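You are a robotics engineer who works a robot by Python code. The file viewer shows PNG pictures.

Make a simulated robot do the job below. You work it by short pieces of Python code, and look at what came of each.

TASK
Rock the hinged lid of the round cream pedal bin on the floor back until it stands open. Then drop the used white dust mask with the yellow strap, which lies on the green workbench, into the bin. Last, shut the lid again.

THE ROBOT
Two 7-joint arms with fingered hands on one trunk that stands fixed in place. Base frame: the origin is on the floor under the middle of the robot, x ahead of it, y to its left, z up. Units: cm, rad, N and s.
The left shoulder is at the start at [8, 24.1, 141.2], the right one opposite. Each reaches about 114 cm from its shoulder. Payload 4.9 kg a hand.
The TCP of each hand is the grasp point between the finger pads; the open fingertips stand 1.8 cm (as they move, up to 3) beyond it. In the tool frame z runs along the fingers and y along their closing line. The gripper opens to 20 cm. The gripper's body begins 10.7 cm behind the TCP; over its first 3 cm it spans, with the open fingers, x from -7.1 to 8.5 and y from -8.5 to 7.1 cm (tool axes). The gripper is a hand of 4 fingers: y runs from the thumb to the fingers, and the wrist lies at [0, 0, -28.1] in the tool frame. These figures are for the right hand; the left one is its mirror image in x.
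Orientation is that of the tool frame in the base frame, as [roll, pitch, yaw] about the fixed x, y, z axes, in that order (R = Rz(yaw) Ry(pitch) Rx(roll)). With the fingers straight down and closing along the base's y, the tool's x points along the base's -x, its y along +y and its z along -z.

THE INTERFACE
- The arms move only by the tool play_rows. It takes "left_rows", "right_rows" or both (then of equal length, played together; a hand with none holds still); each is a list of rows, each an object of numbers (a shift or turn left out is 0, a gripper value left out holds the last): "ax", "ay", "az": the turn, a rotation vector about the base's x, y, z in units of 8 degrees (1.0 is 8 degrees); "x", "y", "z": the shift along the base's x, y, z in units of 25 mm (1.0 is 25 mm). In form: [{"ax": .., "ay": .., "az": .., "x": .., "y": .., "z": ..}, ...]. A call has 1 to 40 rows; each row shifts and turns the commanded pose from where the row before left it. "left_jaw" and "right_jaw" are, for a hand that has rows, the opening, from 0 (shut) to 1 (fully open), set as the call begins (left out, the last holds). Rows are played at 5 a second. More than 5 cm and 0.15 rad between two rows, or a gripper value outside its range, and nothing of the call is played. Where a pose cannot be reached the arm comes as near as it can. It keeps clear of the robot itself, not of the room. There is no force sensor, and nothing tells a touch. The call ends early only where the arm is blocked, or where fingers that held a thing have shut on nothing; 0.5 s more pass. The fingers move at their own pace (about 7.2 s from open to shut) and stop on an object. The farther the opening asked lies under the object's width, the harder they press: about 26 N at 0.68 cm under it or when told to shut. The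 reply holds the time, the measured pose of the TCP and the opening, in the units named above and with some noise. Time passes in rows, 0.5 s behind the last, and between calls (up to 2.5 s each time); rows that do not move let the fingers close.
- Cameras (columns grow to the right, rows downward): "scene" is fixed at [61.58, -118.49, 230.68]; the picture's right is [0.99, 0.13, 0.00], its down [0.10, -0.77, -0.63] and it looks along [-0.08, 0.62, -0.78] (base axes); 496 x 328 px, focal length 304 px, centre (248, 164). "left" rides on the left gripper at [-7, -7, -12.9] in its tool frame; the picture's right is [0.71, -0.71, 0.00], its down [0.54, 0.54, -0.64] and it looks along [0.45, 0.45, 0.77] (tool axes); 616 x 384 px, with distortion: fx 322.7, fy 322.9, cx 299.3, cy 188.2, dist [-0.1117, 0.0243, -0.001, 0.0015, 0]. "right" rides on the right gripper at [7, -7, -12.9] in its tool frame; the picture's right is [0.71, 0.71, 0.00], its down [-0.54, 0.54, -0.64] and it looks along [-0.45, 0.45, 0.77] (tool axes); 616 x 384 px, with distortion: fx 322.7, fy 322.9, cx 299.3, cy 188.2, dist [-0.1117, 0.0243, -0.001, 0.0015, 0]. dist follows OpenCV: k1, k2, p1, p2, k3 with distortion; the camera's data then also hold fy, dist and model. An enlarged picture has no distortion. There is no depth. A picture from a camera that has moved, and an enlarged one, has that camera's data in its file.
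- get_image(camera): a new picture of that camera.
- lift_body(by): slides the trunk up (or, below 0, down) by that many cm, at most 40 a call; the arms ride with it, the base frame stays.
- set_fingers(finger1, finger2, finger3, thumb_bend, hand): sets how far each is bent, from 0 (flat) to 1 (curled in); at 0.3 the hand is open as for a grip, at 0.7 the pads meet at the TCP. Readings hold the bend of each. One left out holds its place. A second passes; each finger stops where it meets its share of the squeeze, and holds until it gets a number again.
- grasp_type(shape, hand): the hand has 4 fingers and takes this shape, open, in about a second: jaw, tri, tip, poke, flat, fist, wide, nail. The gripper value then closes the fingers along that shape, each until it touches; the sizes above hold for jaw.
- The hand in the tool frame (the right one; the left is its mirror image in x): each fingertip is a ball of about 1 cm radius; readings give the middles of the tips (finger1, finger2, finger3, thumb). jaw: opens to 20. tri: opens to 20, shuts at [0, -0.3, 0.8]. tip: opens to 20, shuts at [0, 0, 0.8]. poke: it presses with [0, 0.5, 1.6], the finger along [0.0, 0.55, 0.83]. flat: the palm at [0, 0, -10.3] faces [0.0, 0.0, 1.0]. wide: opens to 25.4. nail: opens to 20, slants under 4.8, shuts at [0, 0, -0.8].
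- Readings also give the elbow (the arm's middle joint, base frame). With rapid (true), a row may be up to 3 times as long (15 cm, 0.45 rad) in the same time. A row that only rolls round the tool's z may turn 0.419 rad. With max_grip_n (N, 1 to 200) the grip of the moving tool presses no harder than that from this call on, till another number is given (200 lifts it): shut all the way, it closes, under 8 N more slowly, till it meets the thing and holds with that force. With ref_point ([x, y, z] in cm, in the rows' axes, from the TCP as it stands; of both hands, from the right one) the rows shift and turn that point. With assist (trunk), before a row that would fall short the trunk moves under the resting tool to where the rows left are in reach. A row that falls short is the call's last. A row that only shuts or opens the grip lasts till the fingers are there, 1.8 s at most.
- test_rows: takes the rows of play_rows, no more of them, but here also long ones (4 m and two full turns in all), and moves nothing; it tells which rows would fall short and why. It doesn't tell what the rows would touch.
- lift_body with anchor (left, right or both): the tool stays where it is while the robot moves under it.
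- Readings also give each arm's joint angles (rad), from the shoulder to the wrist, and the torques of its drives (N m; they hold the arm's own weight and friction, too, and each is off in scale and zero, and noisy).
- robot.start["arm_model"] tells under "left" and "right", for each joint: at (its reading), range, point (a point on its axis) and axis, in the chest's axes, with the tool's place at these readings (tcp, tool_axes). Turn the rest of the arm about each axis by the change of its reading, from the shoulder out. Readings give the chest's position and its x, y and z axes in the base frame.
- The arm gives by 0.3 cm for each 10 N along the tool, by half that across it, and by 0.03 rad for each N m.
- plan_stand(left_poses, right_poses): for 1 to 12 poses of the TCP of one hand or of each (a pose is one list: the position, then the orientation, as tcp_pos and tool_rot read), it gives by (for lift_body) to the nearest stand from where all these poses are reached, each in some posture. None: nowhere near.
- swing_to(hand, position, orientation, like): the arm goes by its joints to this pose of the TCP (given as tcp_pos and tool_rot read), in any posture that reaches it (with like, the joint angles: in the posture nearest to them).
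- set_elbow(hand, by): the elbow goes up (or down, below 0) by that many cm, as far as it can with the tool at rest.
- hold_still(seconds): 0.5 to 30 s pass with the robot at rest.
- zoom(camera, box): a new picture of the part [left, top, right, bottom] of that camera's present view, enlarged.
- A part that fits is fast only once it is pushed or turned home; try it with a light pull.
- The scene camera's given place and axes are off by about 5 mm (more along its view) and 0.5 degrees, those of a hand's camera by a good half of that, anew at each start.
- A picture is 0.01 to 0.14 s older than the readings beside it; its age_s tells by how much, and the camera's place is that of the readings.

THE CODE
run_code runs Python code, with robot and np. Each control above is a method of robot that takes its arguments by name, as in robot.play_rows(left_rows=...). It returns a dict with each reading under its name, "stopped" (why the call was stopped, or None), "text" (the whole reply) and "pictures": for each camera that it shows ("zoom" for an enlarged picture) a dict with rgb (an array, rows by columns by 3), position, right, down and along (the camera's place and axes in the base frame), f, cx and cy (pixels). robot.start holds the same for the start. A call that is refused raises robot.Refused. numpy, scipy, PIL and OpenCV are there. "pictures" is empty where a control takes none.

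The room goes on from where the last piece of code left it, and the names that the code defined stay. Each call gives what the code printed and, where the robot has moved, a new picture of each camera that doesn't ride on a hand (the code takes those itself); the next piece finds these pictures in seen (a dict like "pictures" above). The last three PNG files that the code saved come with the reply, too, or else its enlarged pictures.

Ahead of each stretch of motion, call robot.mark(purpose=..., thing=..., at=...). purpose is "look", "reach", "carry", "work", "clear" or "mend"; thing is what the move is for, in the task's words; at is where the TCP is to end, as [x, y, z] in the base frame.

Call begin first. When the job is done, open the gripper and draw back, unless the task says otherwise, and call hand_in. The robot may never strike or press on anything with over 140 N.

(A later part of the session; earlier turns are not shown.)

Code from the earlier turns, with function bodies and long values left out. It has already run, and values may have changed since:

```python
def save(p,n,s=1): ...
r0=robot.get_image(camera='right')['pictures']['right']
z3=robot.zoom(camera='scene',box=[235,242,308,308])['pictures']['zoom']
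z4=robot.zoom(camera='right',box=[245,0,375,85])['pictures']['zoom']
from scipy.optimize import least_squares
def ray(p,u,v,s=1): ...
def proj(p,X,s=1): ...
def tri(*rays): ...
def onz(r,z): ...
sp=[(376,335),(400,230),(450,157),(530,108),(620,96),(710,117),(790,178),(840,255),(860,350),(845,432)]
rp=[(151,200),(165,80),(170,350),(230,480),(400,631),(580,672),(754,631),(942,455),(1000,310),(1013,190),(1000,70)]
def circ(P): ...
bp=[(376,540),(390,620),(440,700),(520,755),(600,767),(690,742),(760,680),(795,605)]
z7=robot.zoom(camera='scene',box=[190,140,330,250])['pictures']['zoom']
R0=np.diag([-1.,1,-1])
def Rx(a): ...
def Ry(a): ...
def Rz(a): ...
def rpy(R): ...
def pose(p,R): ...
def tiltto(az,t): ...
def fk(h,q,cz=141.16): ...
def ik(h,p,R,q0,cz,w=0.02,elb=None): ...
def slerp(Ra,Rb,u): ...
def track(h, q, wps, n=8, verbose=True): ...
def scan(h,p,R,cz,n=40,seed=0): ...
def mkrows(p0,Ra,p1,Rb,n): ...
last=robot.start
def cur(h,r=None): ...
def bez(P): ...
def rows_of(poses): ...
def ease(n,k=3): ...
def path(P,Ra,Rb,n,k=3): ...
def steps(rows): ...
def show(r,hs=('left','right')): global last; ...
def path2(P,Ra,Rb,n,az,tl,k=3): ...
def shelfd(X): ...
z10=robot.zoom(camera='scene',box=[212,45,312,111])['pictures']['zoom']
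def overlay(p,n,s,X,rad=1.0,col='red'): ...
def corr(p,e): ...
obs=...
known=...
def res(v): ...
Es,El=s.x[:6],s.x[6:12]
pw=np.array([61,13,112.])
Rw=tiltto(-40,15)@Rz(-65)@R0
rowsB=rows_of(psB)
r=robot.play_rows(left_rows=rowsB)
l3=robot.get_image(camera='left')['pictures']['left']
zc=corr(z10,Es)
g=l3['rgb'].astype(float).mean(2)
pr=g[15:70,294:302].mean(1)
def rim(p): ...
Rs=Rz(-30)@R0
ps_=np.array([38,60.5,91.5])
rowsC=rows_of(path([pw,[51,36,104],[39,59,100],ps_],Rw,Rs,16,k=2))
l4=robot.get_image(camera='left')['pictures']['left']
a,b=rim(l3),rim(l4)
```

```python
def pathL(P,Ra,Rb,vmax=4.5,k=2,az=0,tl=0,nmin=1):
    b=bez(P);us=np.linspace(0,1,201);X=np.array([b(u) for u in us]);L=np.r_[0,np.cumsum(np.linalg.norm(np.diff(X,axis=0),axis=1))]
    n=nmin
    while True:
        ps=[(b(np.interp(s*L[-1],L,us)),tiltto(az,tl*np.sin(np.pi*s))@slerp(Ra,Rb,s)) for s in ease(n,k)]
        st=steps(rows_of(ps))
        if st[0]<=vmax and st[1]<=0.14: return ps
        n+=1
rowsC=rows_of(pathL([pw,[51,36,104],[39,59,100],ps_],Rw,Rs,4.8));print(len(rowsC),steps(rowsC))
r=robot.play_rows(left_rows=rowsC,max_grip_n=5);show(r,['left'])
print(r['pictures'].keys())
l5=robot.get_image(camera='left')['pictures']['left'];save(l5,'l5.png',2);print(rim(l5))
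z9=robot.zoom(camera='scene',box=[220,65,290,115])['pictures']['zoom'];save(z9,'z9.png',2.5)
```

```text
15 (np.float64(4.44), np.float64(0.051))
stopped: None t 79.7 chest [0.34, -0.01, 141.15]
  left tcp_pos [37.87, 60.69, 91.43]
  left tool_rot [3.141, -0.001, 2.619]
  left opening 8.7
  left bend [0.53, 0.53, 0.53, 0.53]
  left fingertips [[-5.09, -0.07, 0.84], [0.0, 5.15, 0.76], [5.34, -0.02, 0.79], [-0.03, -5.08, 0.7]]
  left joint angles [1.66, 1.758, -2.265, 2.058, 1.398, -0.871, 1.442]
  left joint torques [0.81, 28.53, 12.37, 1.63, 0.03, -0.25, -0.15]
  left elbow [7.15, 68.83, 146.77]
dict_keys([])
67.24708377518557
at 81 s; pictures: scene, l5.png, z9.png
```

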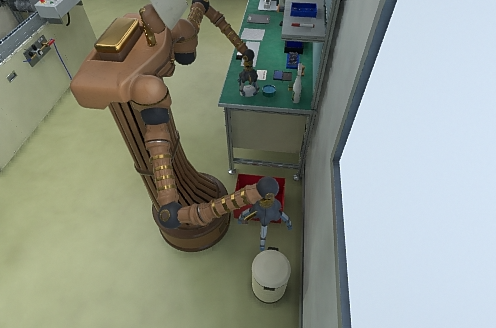

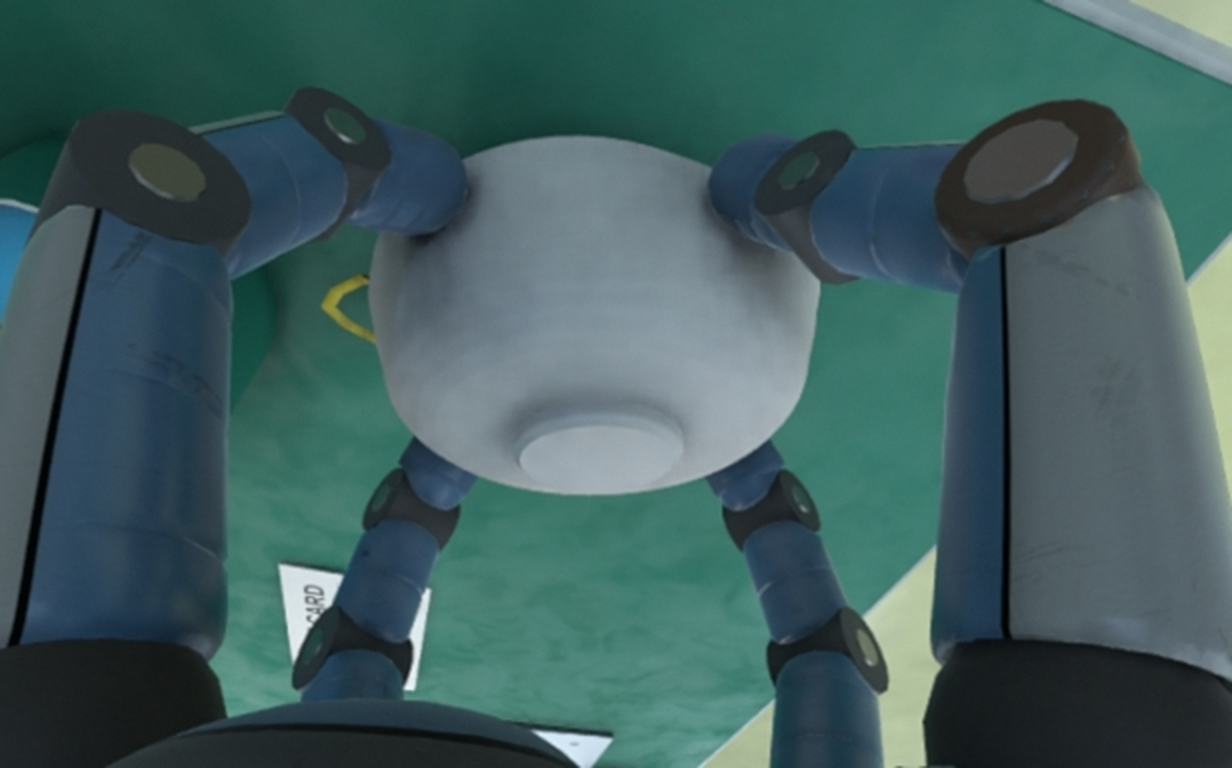

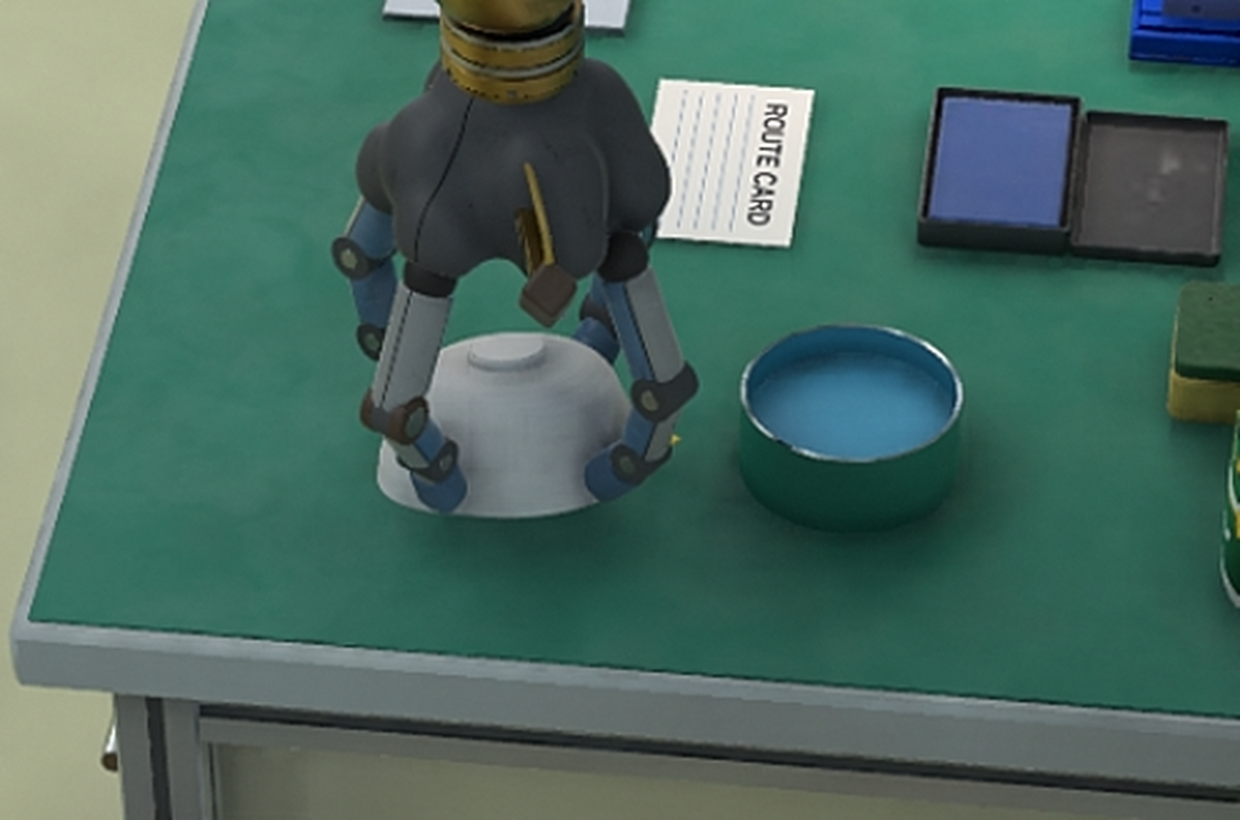

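```python
r=robot.play_rows(left_rows=[dict(z=-0.2)]*3+[dict(z=0)]*9,left_jaw=0.8);show(r,['left'])
pcl=ps_+[0,0,-1.5]
l6=robot.get_image(camera='left')['pictures']['left'];save(l6,'l6.png',2)
z9=robot.zoom(camera='scene',box=[220,65,290,115])['pictures']['zoom'];save(z9,'z9.png',2.5)
```

```text
stopped: None t 86.8 chest [0.35, -0.01, 141.15]
  left tcp_pos [37.79, 60.53, 90.04]
  left tool_rot [3.141, -0.001, 2.619]
  left opening 15.46
  left bend [0.38, 0.38, 0.38, 0.4]
  left fingertips [[-8.94, -0.02, 0.77], [-0.01, 8.92, 0.75], [9.0, 0.01, 0.81], [0.02, -8.85, 0.86]]
  left joint angles [1.653, 1.73, -2.281, 2.039, 1.37, -0.866, 1.449]
  left joint torques [1.08, 29.25, 12.05, 1.98, 0.08, -0.19, -0.19]
  left elbow [7.51, 69.04, 145.61]
at 88 s; pictures: scene, l6.png, z9.png
```

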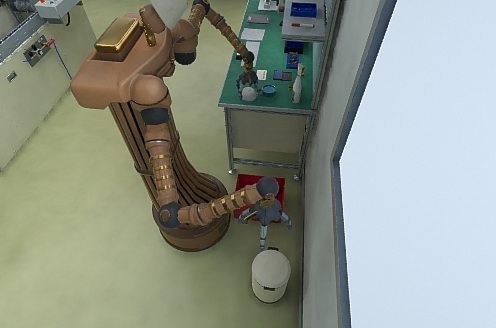

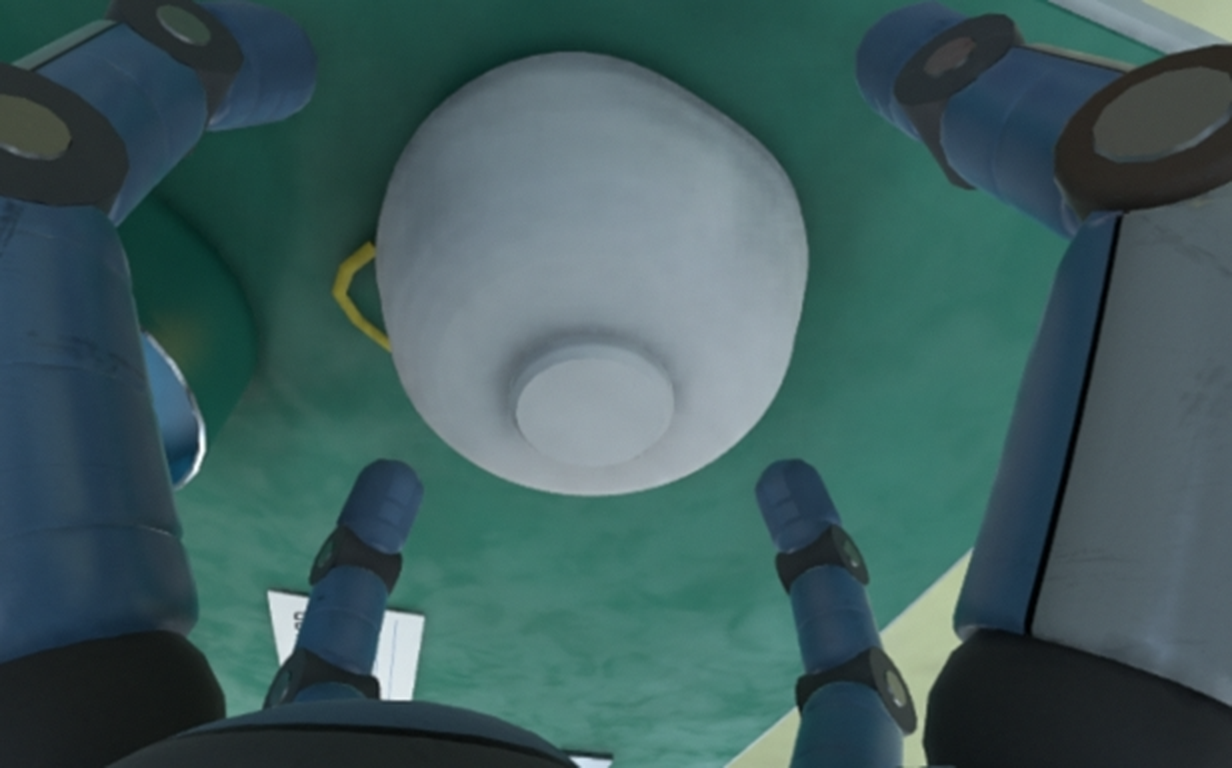

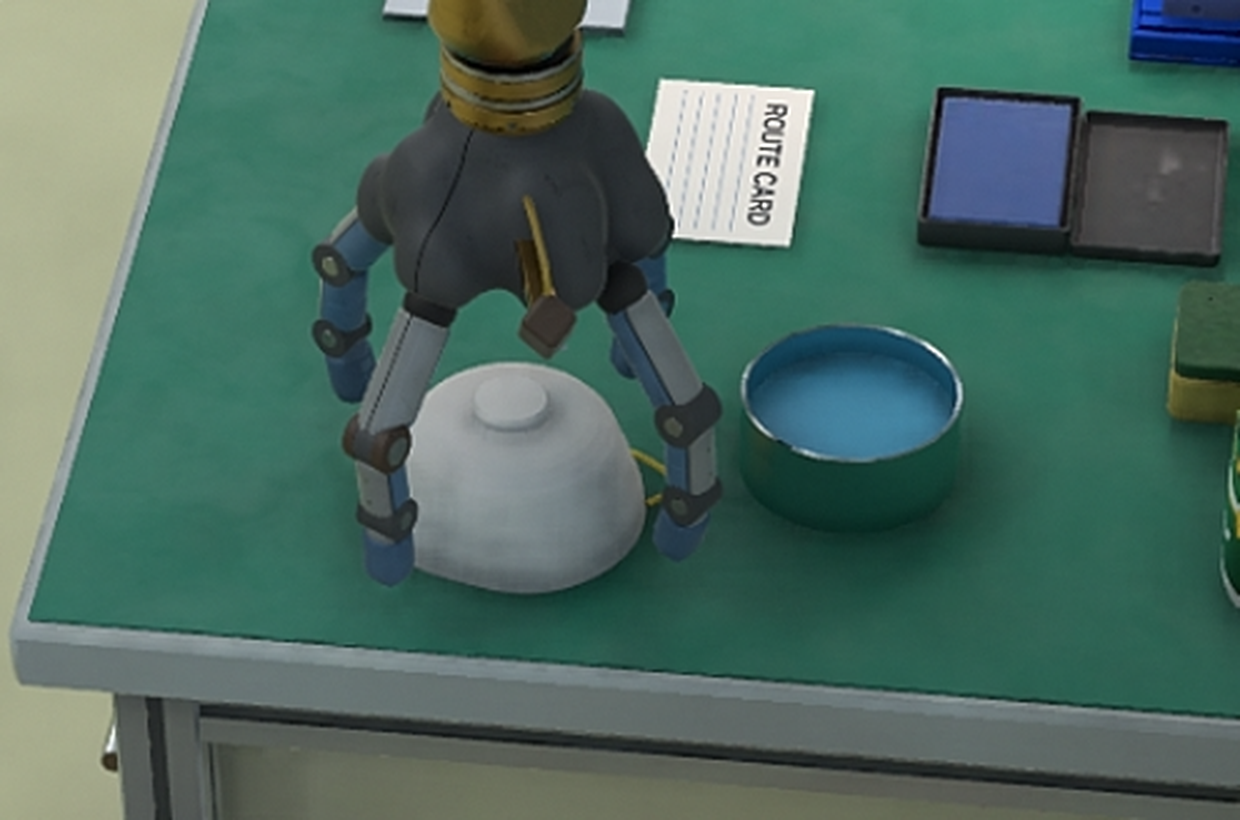

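```python
robot.mark(purpose='reach',thing='hinged lid of the pedal bin',at=[66.5,-32.5,35])
r=robot.lift_body(by=-22,anchor='left');show(r)
if r['stopped'] is None and np.linalg.norm(cur('left')[0]-[37.8,60.5,90.0])<0.7:
    r=robot.lift_body(by=-18,anchor='left');show(r)
r1=robot.get_image(camera='right')['pictures']['right'];save(r1,'r1.png',2)
```

```text
stopped: None t 92.7 chest [0.39, -0.02, 119.21]
  left tcp_pos [37.82, 60.52, 90.19]
  left tool_rot [3.141, -0.001, 2.619]
  left opening 15.46
  left bend [0.38, 0.38, 0.38, 0.4]
  left fingertips [[-8.94, -0.02, 0.77], [-0.01, 8.92, 0.75], [9.0, 0.01, 0.81], [0.02, -8.85, 0.86]]
  left joint angles [1.819, 2.072, -1.934, 2.19, 1.819, -1.007, 1.255]
  left joint torques [0.87, 24.86, 12.4, -3.01, 0.03, -0.09, -0.16]
  left elbow [2.04, 63.55, 139.16]
  right tcp_pos [60.1, -54.72, 87.74]
  right tool_rot [3.141, -0.001, 3.139]
  right opening 19.99
  right bend [0.3, 0.3, 0.3, 0.3]
  right fingertips [[10.92, 0.02, 0.81], [-0.02, 10.86, 0.74], [-10.87, -0.03, 0.76], [0.04, -11.0, 0.74]]
  right joint angles [1.304, 1.089, -1.183, 1.791, 1.136, -2.011, -1.278]
  right joint torques [0.62, 25.81, 16.95, 5.04, -0.25, -0.29, 0.05]
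  right elbow [22.09, -62.03, 99.49]
stopped: None t 94.3 chest [0.29, 0.09, 114.33]
  left tcp_pos [37.84, 60.48, 90.14]
  left tool_rot [3.141, -0.001, 2.619]
  left opening 15.46
  left bend [0.38, 0.38, 0.38, 0.4]
  left fingertips [[-8.94, -0.02, 0.77], [-0.01, 8.92, 0.75], [9.0, 0.01, 0.81], [0.02, -8.85, 0.86]]
  left joint angles [1.864, 2.129, -1.836, 2.183, 1.925, -1.061, 1.199]
  left joint torques [0.79, 23.64, 12.34, -4.18, 0.02, -0.13, -0.18]
  left elbow [0.84, 61.7, 137.11]
  right tcp_pos [60.02, -54.65, 82.74]
  right tool_rot [3.141, -0.001, 3.139]
  right opening 19.99
  right bend [0.3, 0.3, 0.3, 0.3]
  right fingertips [[10.92, 0.02, 0.81], [-0.02, 10.86, 0.74], [-10.87, -0.03, 0.76], [0.04, -11.0, 0.74]]
  right joint angles [1.304, 1.087, -1.182, 1.791, 1.134, -2.014, -1.278]
  right joint torques [0.64, 25.53, 16.78, 5.19, -0.21, -0.32, 0.06]
  right elbow [22.29, -61.99, 94.78]
at 95 s; pictures: scene, r1.png
```

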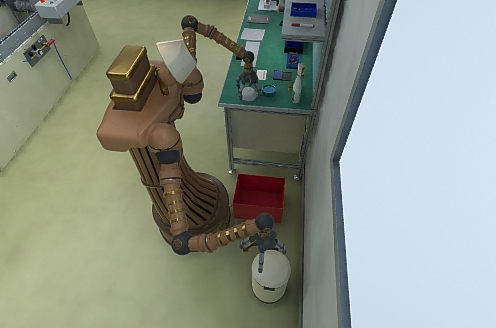

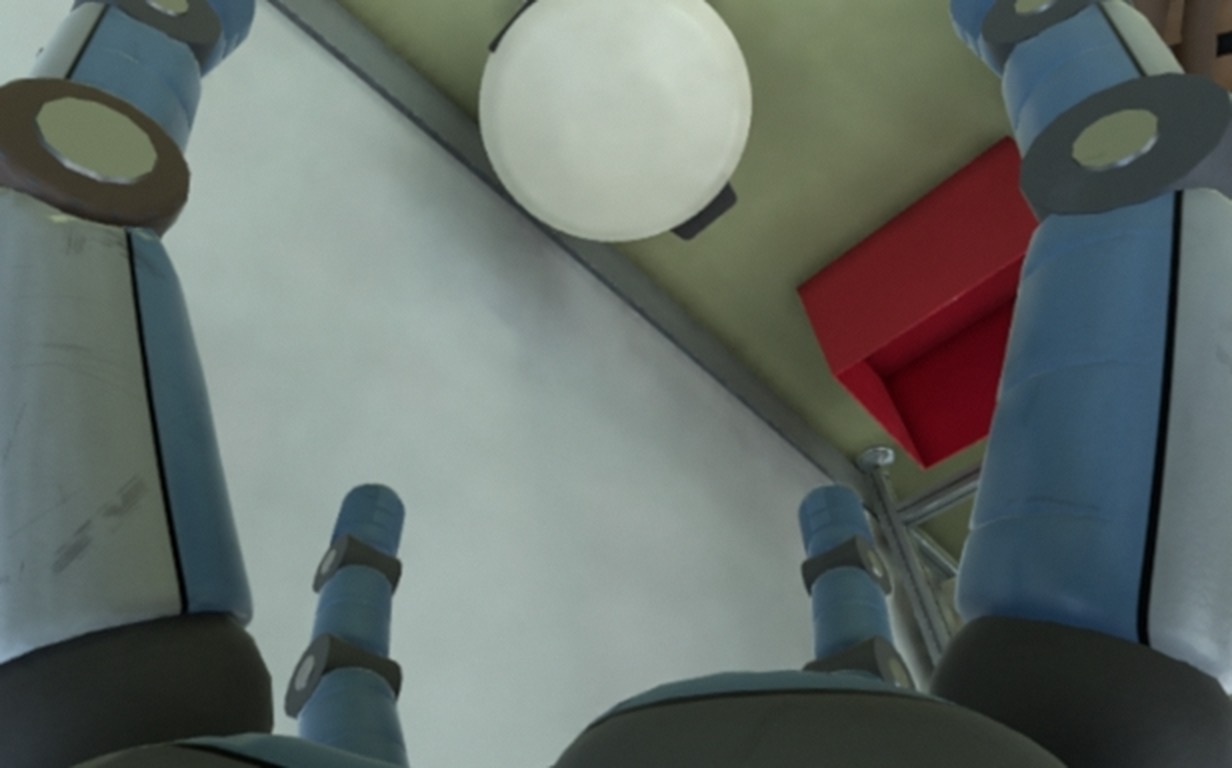

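```python
print(last['text'][:300])
zr1=robot.zoom(camera='right',box=[225,0,395,130])['pictures']['zoom']
r=robot.set_elbow(hand='left',by=-20);show(r,['left'])
if np.linalg.norm(cur('left')[0]-[37.8,60.5,90.0])<0.7 and r['left_elbow'][2]<124:
    r=robot.lift_body(by=-13,anchor='left');show(r)
r2=robot.get_image(camera='right')['pictures']['right'];save(r2,'r2.png',2)
zr2=robot.zoom(camera='right',box=[205,0,415,170])['pictures']['zoom'];save(zr1,'zr1.png',2);save(zr2,'zr2.png',2)
```

```text
t: 94.3
left_tcp_pos: [37.84, 60.48, 90.14]
left_tool_rot: [3.141, -0.001, 2.619]
left_opening: 15.46
left_shape: jaw
left_bend: [0.38, 0.38, 0.38, 0.4]
left_fingertips: [[-8.94, -0.02, 0.77], [-0.01, 8.92, 0.75], [9.0, 0.01, 0.81], [0.02, -8.85, 0.86]]
left_joint angles: [1.864, 2.129, -1.836, 2.18
stopped: None t 99.1 chest [0.29, 0.09, 114.34]
  left tcp_pos [37.98, 60.53, 90.09]
  left tool_rot [3.141, -0.001, 2.619]
  left opening 15.46
  left bend [0.38, 0.38, 0.38, 0.4]
  left fingertips [[-8.94, -0.02, 0.77], [-0.01, 8.92, 0.75], [9.0, 0.01, 0.81], [0.02, -8.85, 0.86]]
  left joint angles [1.862, 2.128, -1.838, 2.183, 1.923, -1.059, 1.199]
  left joint torques [1.16, 24.16, 12.67, -4.08, 0.12, -0.17, -0.2]
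  left elbow [0.99, 62.21, 137.18]
at 101 s; pictures: scene, r2.png, zr1.png, zr2.png
```

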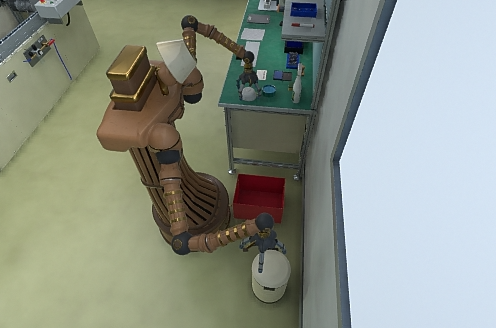

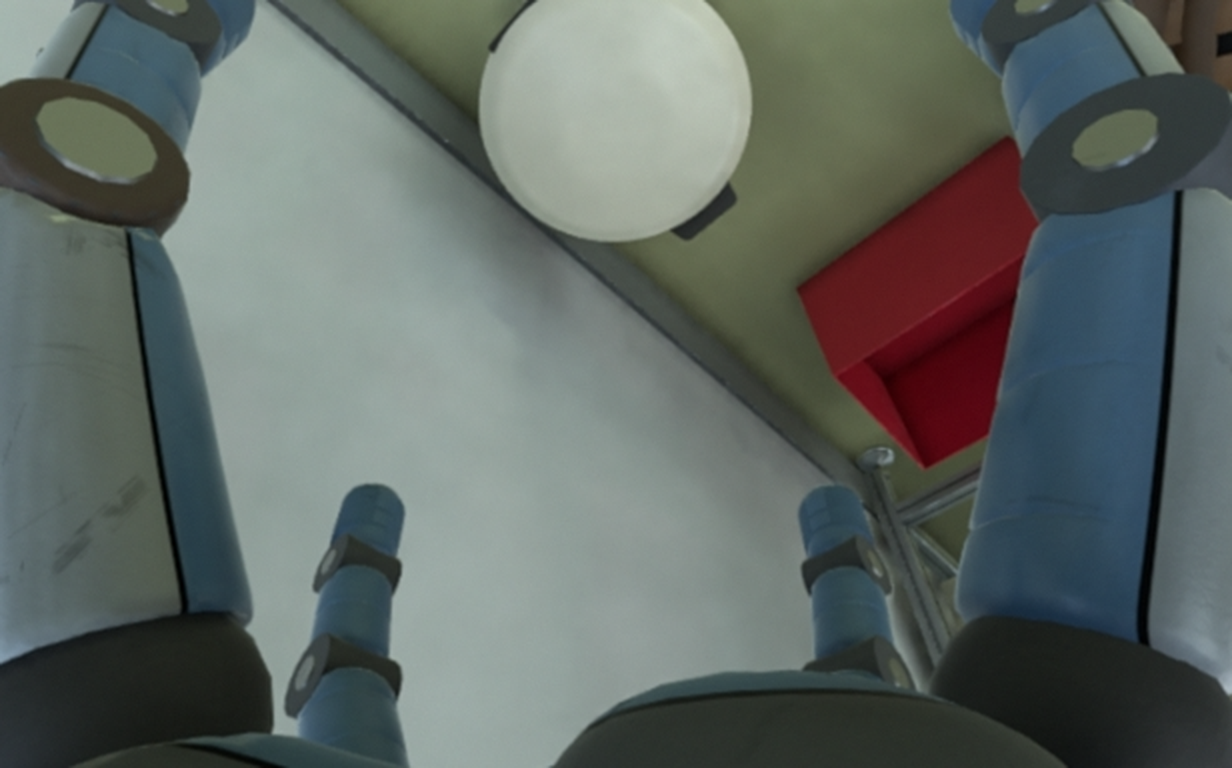

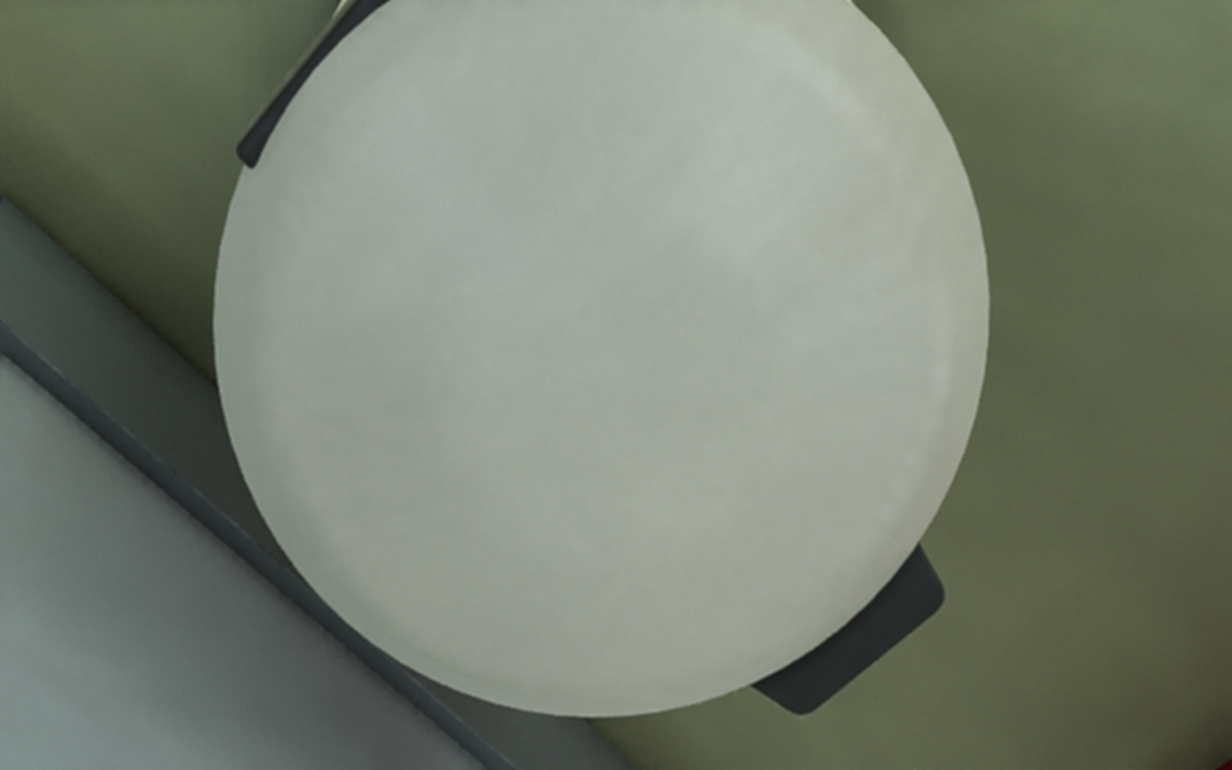

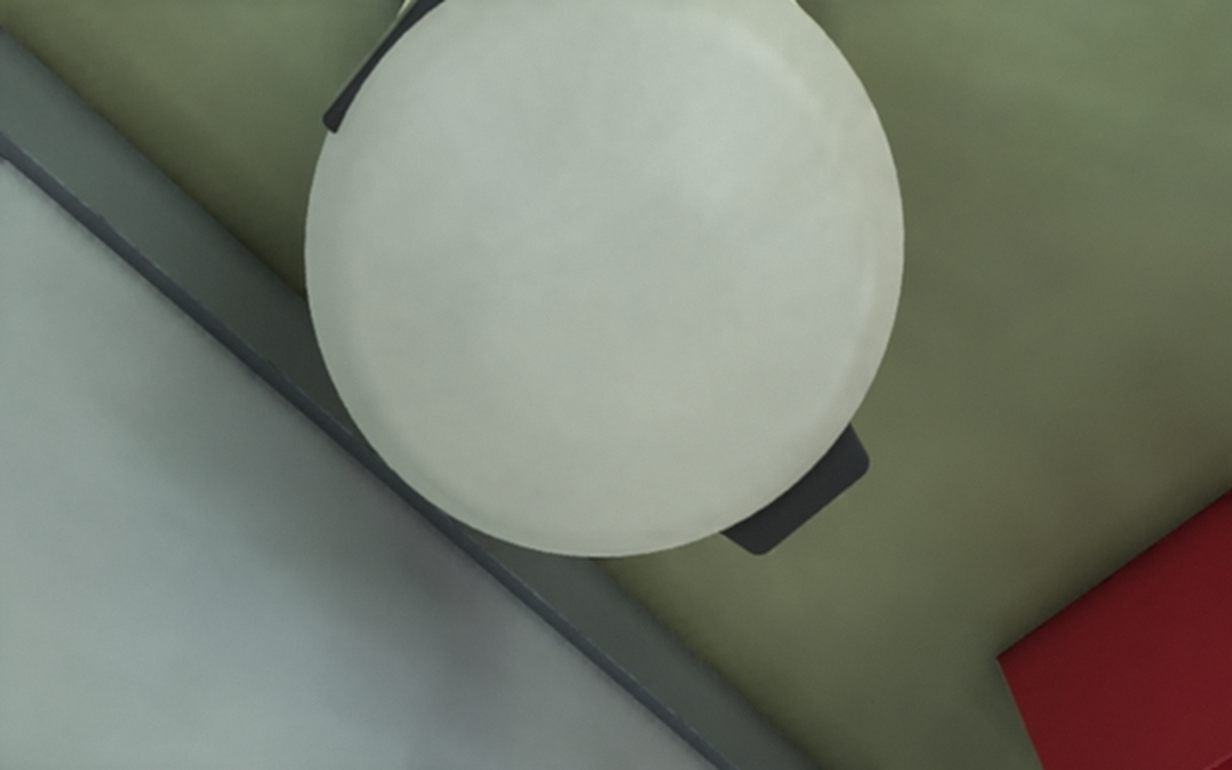

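```python
obsB={
'tabA':[('s',z3,581,58,2.5),('r',z4,980,529,2),('r',zr1,949,600,2)],
'tabB':[('s',z3,706,73,2.5),('r',z4,816,677,2),('r',zr1,803,719,2)],
'rootA':[('s',z3,569,99,2.5),('r',z4,942,455,2),('r',zr1,919,544,2)],
'rootB':[('s',z3,710,117,2.5),('r',z4,754,631,2),('r',zr1,751,685,2)],
'hingeB':[('s',z3,663,567,2.5),('r',z4,199,8,2),('r',zr1,253,169,2)],
'crate':[('s',z7,778,621,2.5),('r',r0,767,218,2),('r',r1,797,290,2)],
'crateT':[('s',z7,809,285,2.5),('r',r0,877,367,2),('r',r1,926,468,2)],
}
ptR=np.array(robot.start['right_fingertips'])@cur('right',robot.start)[1].T+cur('right',robot.start)[0]
print(proj(corr(z3,Es),ptR[3],2.5),proj(z3,ptR[3],2.5),proj(corr(z7,Es),ptR,2.5))
knownB=[('s',z3,504,81,2.5,ptR[3],6),('s',z7,843,655,2.5,ptR[2],4)]
def bundle(obsX,knownX,floor=('crate',)):
    allo={**obs,**obsX};nm=list(allo)
    X0=np.array([tri(*[ray(*o[1:5]) for o in allo[n]])[0] for n in nm])
    def res(v):
        E={'s':v[:6],'l':v[6:12],'r':v[12:18]};X=v[18:].reshape(-1,3)
        r=[v[:3]/0.5,v[3:6]/0.008,v[6:9]/0.3,v[9:12]/0.005,v[12:15]/0.3,v[15:18]/0.005]
        for n,x in zip(nm,X):
            for cam,pp,u,w,s in allo[n]: r.append((proj(corr(pp,E[cam]),x,s)[0]-[u,w])/(2 if cam=='s' else max(2,pp['f']*s*0.002)))
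            if n in floor: r.append(x[2:]/0.2)
        for cam,pp,u,w,s,x,sg in known+knownX: r.append((proj(corr(pp,E[cam]),x,s)[0]-[u,w])/sg)
        return np.concatenate(r)
    s=least_squares(res,np.r_[np.zeros(18),X0.ravel()]);sd=np.sqrt(np.diag(np.linalg.inv(s.jac.T@s.jac)))[18:].reshape(-1,3)
    print('cost',s.cost,[(s.x[i:i+3],np.degrees(s.x[i+3:i+6])) for i in (0,6,12)])
    X=dict(zip(nm,s.x[18:].reshape(-1,3)))
    for n,e in zip(nm,sd):
        if n in obsX: print(n,X[n],e)
    return s.x[:6],s.x[6:12],s.x[12:18],X
Es,El,Er,XB=bundle(obsB,knownB)
for z in (33,35,37):
    print(z,circ(np.array([onz(ray(corr(z3,Es),*q,2.5),z) for q in sp])),circ(np.array([onz(ray(corr(z4,Er),*q,2),z) for q in rp])))
print('base',circ(np.array([onz(ray(corr(z3,Es),*q,2.5),0) for q in bp])))
```

```text
[[506.64  79.59]] [[491.39  77.54]] [[475.77 612.22]
 [675.   476.8 ]
 [841.41 655.4 ]
 [637.99 808.48]]
cost 10.597774821742835 [(array([ 0.2 , -0.07,  0.17]), array([ 0.01, -0.2 ,  0.39])), (array([0.1 , 0.3 , 0.48]), array([ 0.35,  0.39, -0.08])), (array([-0.05,  0.  , -0.  ]), array([-0.14, -0.39,  0.01]))]
tabA [ 63.02 -32.51  35.85] [0.25 0.5  1.03]
tabB [ 69.76 -32.46  35.62] [0.27 0.42 0.84]
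rootA [ 62.53 -34.87  35.7 ] [0.25 0.49 1.06]
rootB [ 70.12 -35.05  35.95] [0.27 0.39 0.82]
hingeB [ 69.36 -58.71  36.16] [0.26 0.23 0.63]
crate [71.95  5.21 -0.  ] [0.34 0.33 0.2 ]
crateT [71.79 35.63 22.72] [0.32 0.98 1.15]
33 (array([ 66.22, -45.85]), np.float64(12.65), np.float64(0.07)) (array([ 66.6 , -46.41]), np.float64(12.92), np.float64(0.02))
35 (array([ 66.18, -46.58]), np.float64(12.52), np.float64(0.07)) (array([ 66.3 , -46.75]), np.float64(12.63), np.float64(0.02))
37 (array([ 66.13, -47.31]), np.float64(12.39), np.float64(0.07)) (array([ 66.  , -47.09]), np.float64(12.34), np.float64(0.02))
base (array([ 66.19, -46.77]), np.float64(12.49), np.float64(0.06))
at 101 s; pictures: none, as the robot has not moved
```

```python
H=np.array([66.3,-59.2,35.3]);F2=np.array([0,3.2,0.8])
Ra_=Rz(20)@Rx(-55)@R0;Rb_=Rz(10)@Rx(0)@R0
def arcpose(th,rad=26.0,off=-1.15):
    R=slerp(Ra_,Rb_,np.clip(th/95,0,1.2))
    f=H+Rx(th)@np.array([0,rad,off])
    return f-R@F2,R
pr,Rr=cur('right')
ppre=arcpose(0,30.0,-1.7)[0];print(ppre)
psA=pathL([pr,[62,-36,69],[64,-24,46],ppre],Rr,Ra_,3.2,k=3);rowsA=rows_of(psA);print(len(rowsA),steps(rowsA))
arc=[(ppre,Ra_)]+[arcpose(t) for t in np.linspace(0,105,13)]
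print(robot.test_rows(right_rows=rowsA+rows_of(arc))['text'])
q=np.array(last['right_joint angles'])
for pp,RR in psA[::4]+arc:
    q,e,el=ik('right',pp,RR,q,114.3);print(pp,q,round(e,2),el)
```

```text
[ 66.7  -30.31  36.68]
21 (np.float64(3.11), np.float64(0.057))
every row is in reach
right fingertips at the last pose, as now bent (base frame): [[56.1, -69.7, 60.6], [65.1, -57.2, 61.6], [77.6, -66.2, 60.4], [68.5, -78.8, 59.4]]
[ 60.02 -54.68  82.78] [ 1.3   1.09 -1.19  1.78  1.14 -2.01 -1.28] 0.0 [ 22.41 -62.04  95.01]
[ 60.68 -48.7   77.86] [ 1.26  1.04 -1.33  1.9   0.97 -1.98 -1.18] 0.0 [ 23.66 -60.07  92.4 ]
[ 61.79 -40.23  68.82] [ 1.14  0.97 -1.57  1.94  0.68 -1.93 -1.04] 0.0 [ 27.11 -55.98  89.07]
[ 63.03 -33.37  58.52] [ 0.94  0.9  -1.78  1.78  0.42 -1.88 -0.91] 0.0 [ 31.56 -49.82  86.02]
[ 64.62 -29.02  47.02] [ 0.67  0.82 -1.87  1.42  0.24 -1.77 -0.81] 0.0 [ 35.24 -40.8   82.77]
[ 66.52 -29.91  37.33] [ 0.38  0.74 -1.86  0.93  0.17 -1.56 -0.75] 0.0 [ 36.53 -31.18  80.4 ]
[ 66.7  -30.31  36.68] [ 0.35  0.73 -1.86  0.88  0.17 -1.54 -0.74] 0.0 [ 36.52 -30.38  80.23]
[ 66.7  -34.31  37.23] [ 0.47  0.75 -1.92  0.95  0.15 -1.53 -0.76] 0.0 [ 35.93 -33.99  80.6 ]
[ 66.75 -34.7   41.08] [ 0.62  0.81 -1.94  1.18  0.19 -1.59 -0.81] 0.0 [ 35.62 -39.17  82.29]
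[ 66.8  -35.69  44.85] [ 0.74  0.86 -1.93  1.34  0.25 -1.62 -0.87] 0.0 [ 34.87 -43.44  83.98]
[ 66.84 -37.24  48.43] [ 0.84  0.91 -1.91  1.47  0.32 -1.64 -0.93] 0.0 [ 33.76 -47.15  85.64]
[ 66.87 -39.34  51.75] [ 0.93  0.95 -1.87  1.56  0.4  -1.63 -0.99] 0.0 [ 32.34 -50.42  87.25]
[ 66.89 -41.93  54.73] [ 1.02  0.99 -1.82  1.62  0.5  -1.62 -1.06] 0.0 [ 30.69 -53.25  88.77]
[ 66.9  -44.97  57.29] [ 1.09  1.02 -1.77  1.65  0.6  -1.6  -1.15] 0.0 [ 28.97 -55.64  90.15]
[ 66.91 -48.37  59.37] [ 1.15  1.04 -1.71  1.64  0.71 -1.58 -1.25] 0.0 [ 27.34 -57.55  91.38]
[ 66.91 -52.06  60.91] [ 1.2   1.07 -1.65  1.59  0.81 -1.55 -1.35] 0.0 [ 26.01 -58.97  92.43]
[ 66.9  -55.97  61.89] [ 1.23  1.08 -1.59  1.5   0.92 -1.53 -1.47] 0.0 [ 25.18 -59.92  93.32]
[ 66.88 -59.99  62.26] [ 1.23  1.1  -1.53  1.38  1.02 -1.51 -1.6 ] 0.0 [ 25.08 -60.42  94.1 ]
[ 66.85 -64.05  62.03] [ 1.21  1.11 -1.47  1.21  1.12 -1.5  -1.75] 0.0 [ 25.92 -60.42  94.85]
[ 66.82 -68.04  61.19] [ 1.16  1.13 -1.41  0.98  1.21 -1.5  -1.92] 0.0 [ 28.09 -59.75  95.77]
at 104 s; pictures: scene
```

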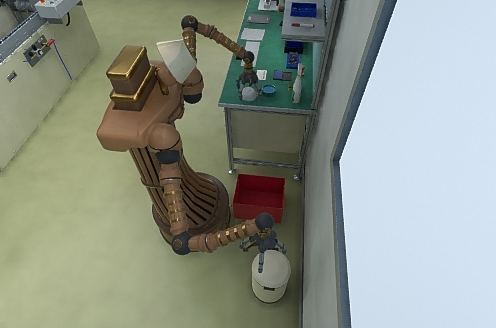

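```python
robot.mark(purpose='reach',thing='hinged lid of the pedal bin',at=[66.7,-34.3,36.7])
r=robot.grasp_type(shape='tip',hand='right');show(r,['right'])
ppre=np.array([66.5,-29.3,37.2])
psA=pathL([pr,[62,-36,69],[64,-24,46],ppre],Rr,Ra_,2.8,k=3);rowsA=rows_of(psA);print(len(rowsA))
r=robot.play_rows(right_rows=rowsA,right_jaw=0.22,max_grip_n=30);show(r)
r3=robot.get_image(camera='right')['pictures']['right'];save(r3,'r3.png',2)
z11=robot.zoom(camera='scene',box=[225,215,318,300])['pictures']['zoom'];save(z11,'z11.png',2.5)
```

```text
stopped: None t 105.4 chest [0.29, 0.09, 114.34]
  right tcp_pos [60.02, -54.68, 82.78]
  right tool_rot [3.141, -0.001, 3.139]
  right opening 19.99
  right bend [0.0, 0.3, 0.0, 0.3]
  right fingertips [[14.45, -0.11, -1.2], [-0.02, 10.86, 0.74], [-14.45, 0.03, -1.21], [0.04, -11.0, 0.74]]
  right joint angles [1.304, 1.086, -1.183, 1.791, 1.134, -2.012, -1.279]
  right joint torques [0.75, 26.21, 17.26, 5.38, -0.17, -0.3, 0.11]
  right elbow [22.28, -61.99, 94.86]
23
stopped: None t 110.9 chest [0.27, 0.18, 114.36]
  left tcp_pos [37.86, 60.62, 89.95]
  left tool_rot [-3.141, -0.001, 2.619]
  left opening 15.46
  left bend [0.38, 0.38, 0.38, 0.4]
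  left fingertips [[-8.94, -0.02, 0.77], [-0.01, 8.92, 0.75], [9.0, 0.01, 0.81], [0.02, -8.85, 0.86]]
  left joint angles [1.866, 2.129, -1.836, 2.187, 1.922, -1.059, 1.203]
  left joint torques [0.9, 23.54, 12.52, -4.27, 0.1, -0.21, -0.22]
  left elbow [0.45, 62.11, 137.43]
  right tcp_pos [66.58, -29.16, 37.17]
  right tool_rot [-2.184, 0.001, -2.79]
  right opening 4.45
  right bend [0.0, 0.61, 0.0, 0.61]
  right fingertips [[14.6, 0.01, -1.26], [0.03, 3.15, 0.81], [-14.6, -0.03, -1.33], [0.02, -3.2, 0.81]]
  right joint angles [0.307, 0.822, -2.03, 0.916, 0.367, -1.541, -0.639]
  right joint torques [0.04, 24.51, 9.73, 1.22, -0.95, -1.27, 0.05]
  right elbow [39.25, -29.95, 82.27]
at 112 s; pictures: scene, r3.png, z11.png
```

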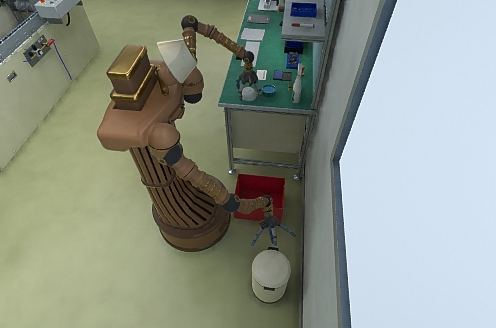

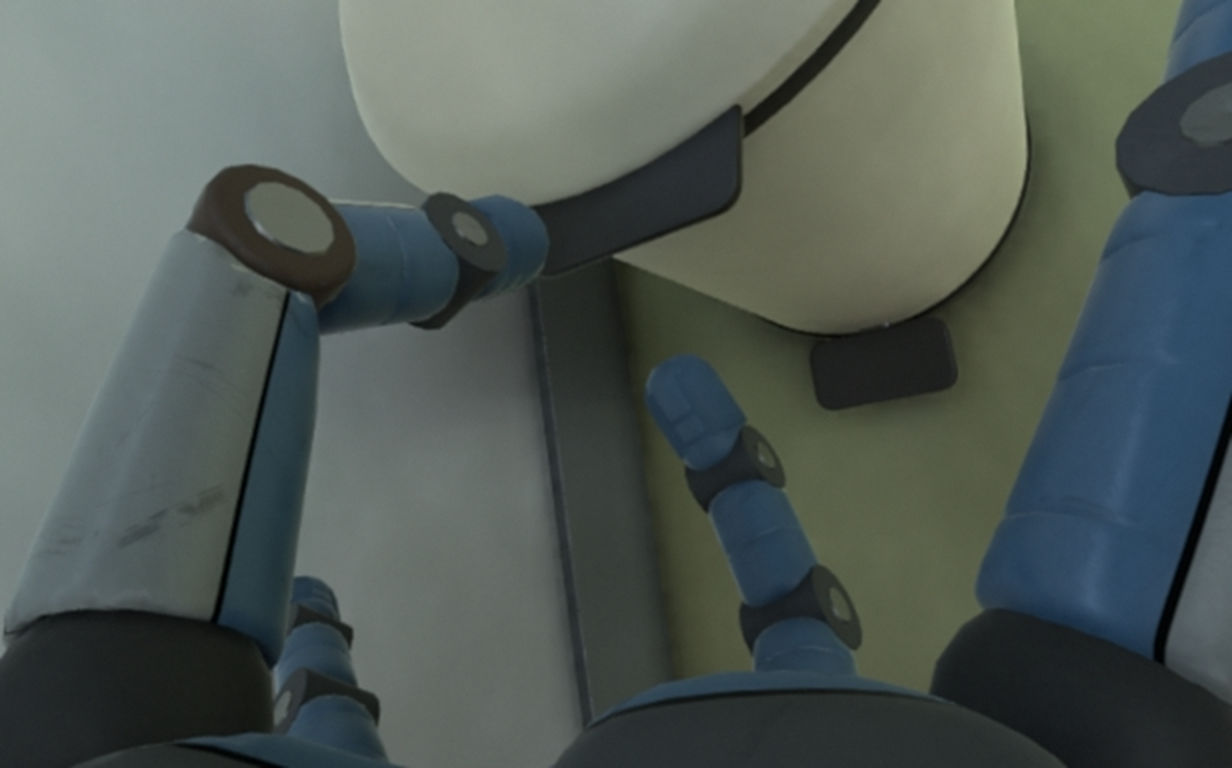

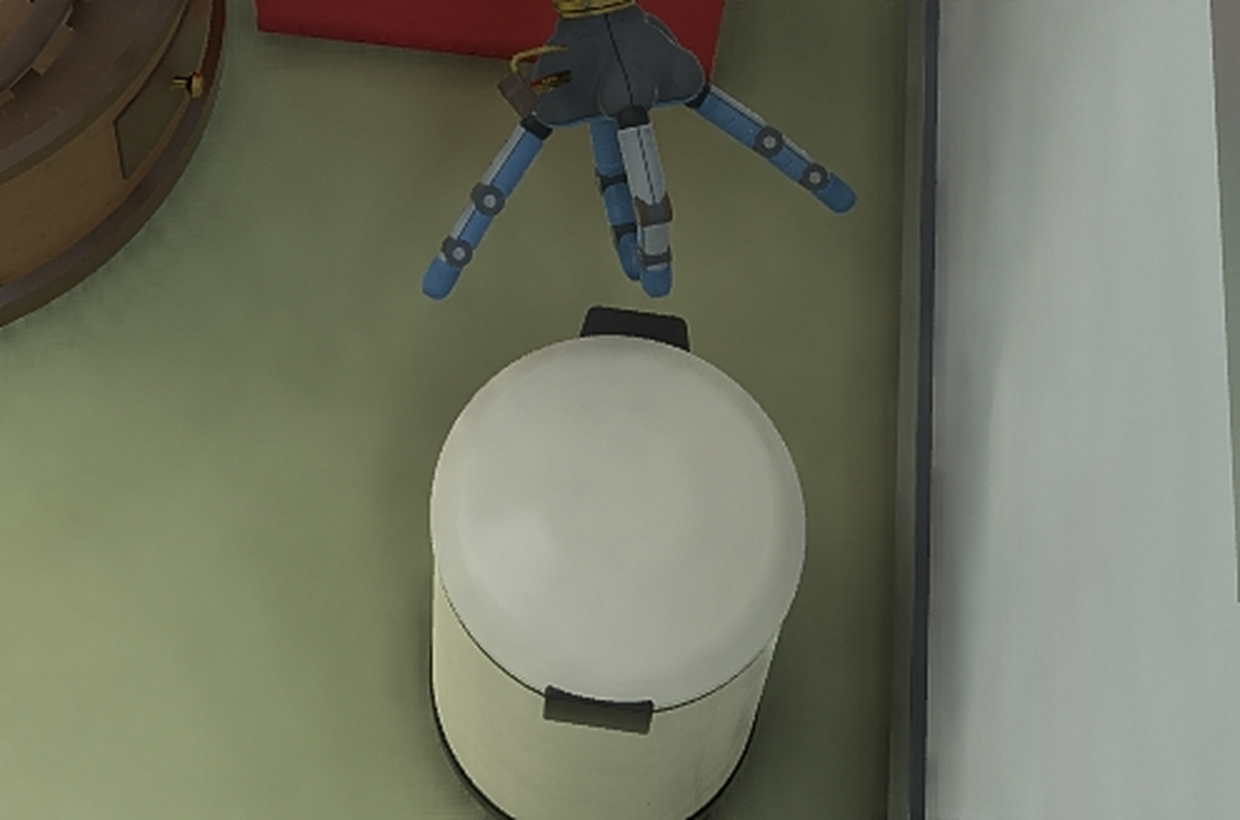

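```python
zr3=robot.zoom(camera='right',box=[215,25,425,225])['pictures']['zoom']
pr3,Rr3=cur('right');tR=np.array(last['right_fingertips'])@Rr3.T+pr3;print(tR)
obsB['tabA'].append(('r',r3,738,201,2));obsB['rootA'].append(('r',r3,738,104,2))
knownB+=[('r',r3,683,392,2,tR[1],6),('r',r3,505,241,2,tR[3],8),('s',z11,437,284,2.5,tR[0],3),('s',z11,656,281,2.5,tR[3],3),('s',z11,842,198,2.5,tR[2],3)]
Es,El,Er,XB=bundle(obsB,knownB)
zt=XB['tabA'][2]
print('front edge',[onz(ray(corr(r3,Er),*q,2),zt) for q in [(720,208),(640,240),(555,270)]])
print('lid rim',[onz(ray(corr(r3,Er),*q,2),zt) for q in [(738,104),(680,146),(620,178),(540,206)]])
overlay(corr(zr3,Er),'o1.png',2,tR[[1,3]])
```

```text
[[ 52.52 -33.22  37.87]
 [ 66.16 -28.09  34.13]
 [ 79.92 -23.13  37.97]
 [ 67.42 -31.52  39.32]]
cost 12.048629552625233 [(array([0.17, 0.  , 0.27]), array([ 0.03, -0.18,  0.35])), (array([0.1 , 0.3 , 0.48]), array([ 0.35,  0.39, -0.1 ])), (array([-0.07,  0.06,  0.17]), array([-0.13, -0.33,  0.  ]))]
tabA [ 63.12 -32.22  35.38] [0.11 0.1  0.16]
tabB [ 69.83 -32.31  35.46] [0.16 0.34 0.73]
rootA [ 62.58 -34.71  35.47] [0.1  0.1  0.14]
rootB [ 70.19 -34.9   35.8 ] [0.16 0.31 0.71]
hingeB [ 69.44 -58.59  36.04] [0.14 0.16 0.51]
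crate [71.99  5.3  -0.01] [0.21 0.27 0.2 ]
crateT [71.82 35.86 22.54] [0.24 0.97 1.11]
front edge [array([ 63.63, -32.22,  35.38]), array([ 66.08, -32.22,  35.38]), array([ 69.13, -32.35,  35.38])]
lid rim [array([ 62.59, -34.77,  35.38]), array([ 64.4 , -34.36,  35.38]), array([ 66.4 , -34.25,  35.38]), array([ 69.39, -34.58,  35.38])]
at 115 s; pictures: o1.png
```

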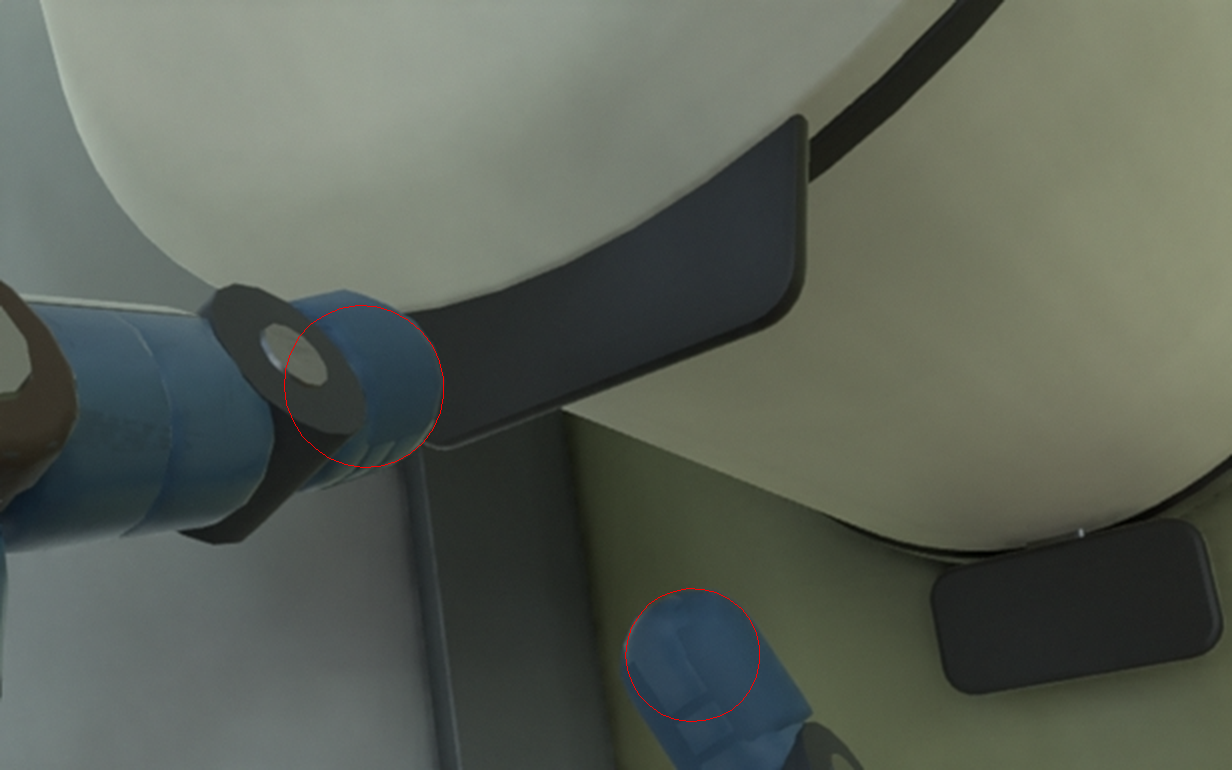

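```python
print('hinge outer',onz(ray(corr(zr1,Er),237,152,2),35.9),onz(ray(corr(zr1,Er),300,72,2),35.9))
o,d=ray(corr(z3,Es),658,610,2.5)
for y in (-59.4,-59.6,-59.8): print(o+d*(y-o[1])/d[1])
F2=np.array([0,3.68,0.8])
bias=pr3-ppre;print('bias',bias)
ph=np.array([65.9,-33.12,33.6])-Ra_@F2;print(ph)
pcr=ph-np.array([0.0,0.1,0])
rows=rows_of(path([ppre,[ppre[0],ppre[1]-2,pcr[2]],pcr],Ra_,Ra_,5,k=2))
r=robot.play_rows(right_rows=rows,right_jaw=0.27);show(r,['right'])
p_,R_=cur('right');print(np.array(r['right_fingertips'])@R_.T+p_)
zr4=robot.zoom(camera='right',box=[200,60,440,270])['pictures']['zoom'];save(zr4,'zr4.png',2)
z11=robot.zoom(camera='scene',box=[225,215,318,300])['pictures']['zoom'];save(z11,'z11.png',2.5)
```

```text
hinge outer [ 69.45 -59.23  35.9 ] [ 66.46 -59.24  35.9 ]
[ 69.52 -59.4   31.77]
[ 69.49 -59.6   32.44]
[ 69.47 -59.8   33.12]
bias [ 0.08  0.14 -0.03]
[ 66.4  -34.49  37.07]
stopped: None t 120.6 chest [0.27, 0.16, 114.36]
  right tcp_pos [66.35, -34.51, 37.08]
  right tool_rot [-2.182, -0.001, -2.793]
  right opening 5.44
  right bend [0.0, 0.59, 0.0, 0.59]
  right fingertips [[14.6, 0.01, -1.26], [0.05, 3.64, 0.78], [-14.6, -0.03, -1.33], [-0.04, -3.74, 0.82]]
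  right joint angles [0.435, 0.838, -2.089, 0.974, 0.326, -1.513, -0.653]
  right joint torques [0.81, 23.89, 9.21, 1.46, -1.05, -1.22, 0.07]
  right elbow [38.3, -34.39, 82.79]
[[ 52.27 -38.52  37.81]
 [ 65.8  -33.17  33.65]
 [ 79.71 -28.52  37.85]
 [ 67.35 -37.14  39.67]]
at 122 s; pictures: scene, zr4.png, z11.png
```

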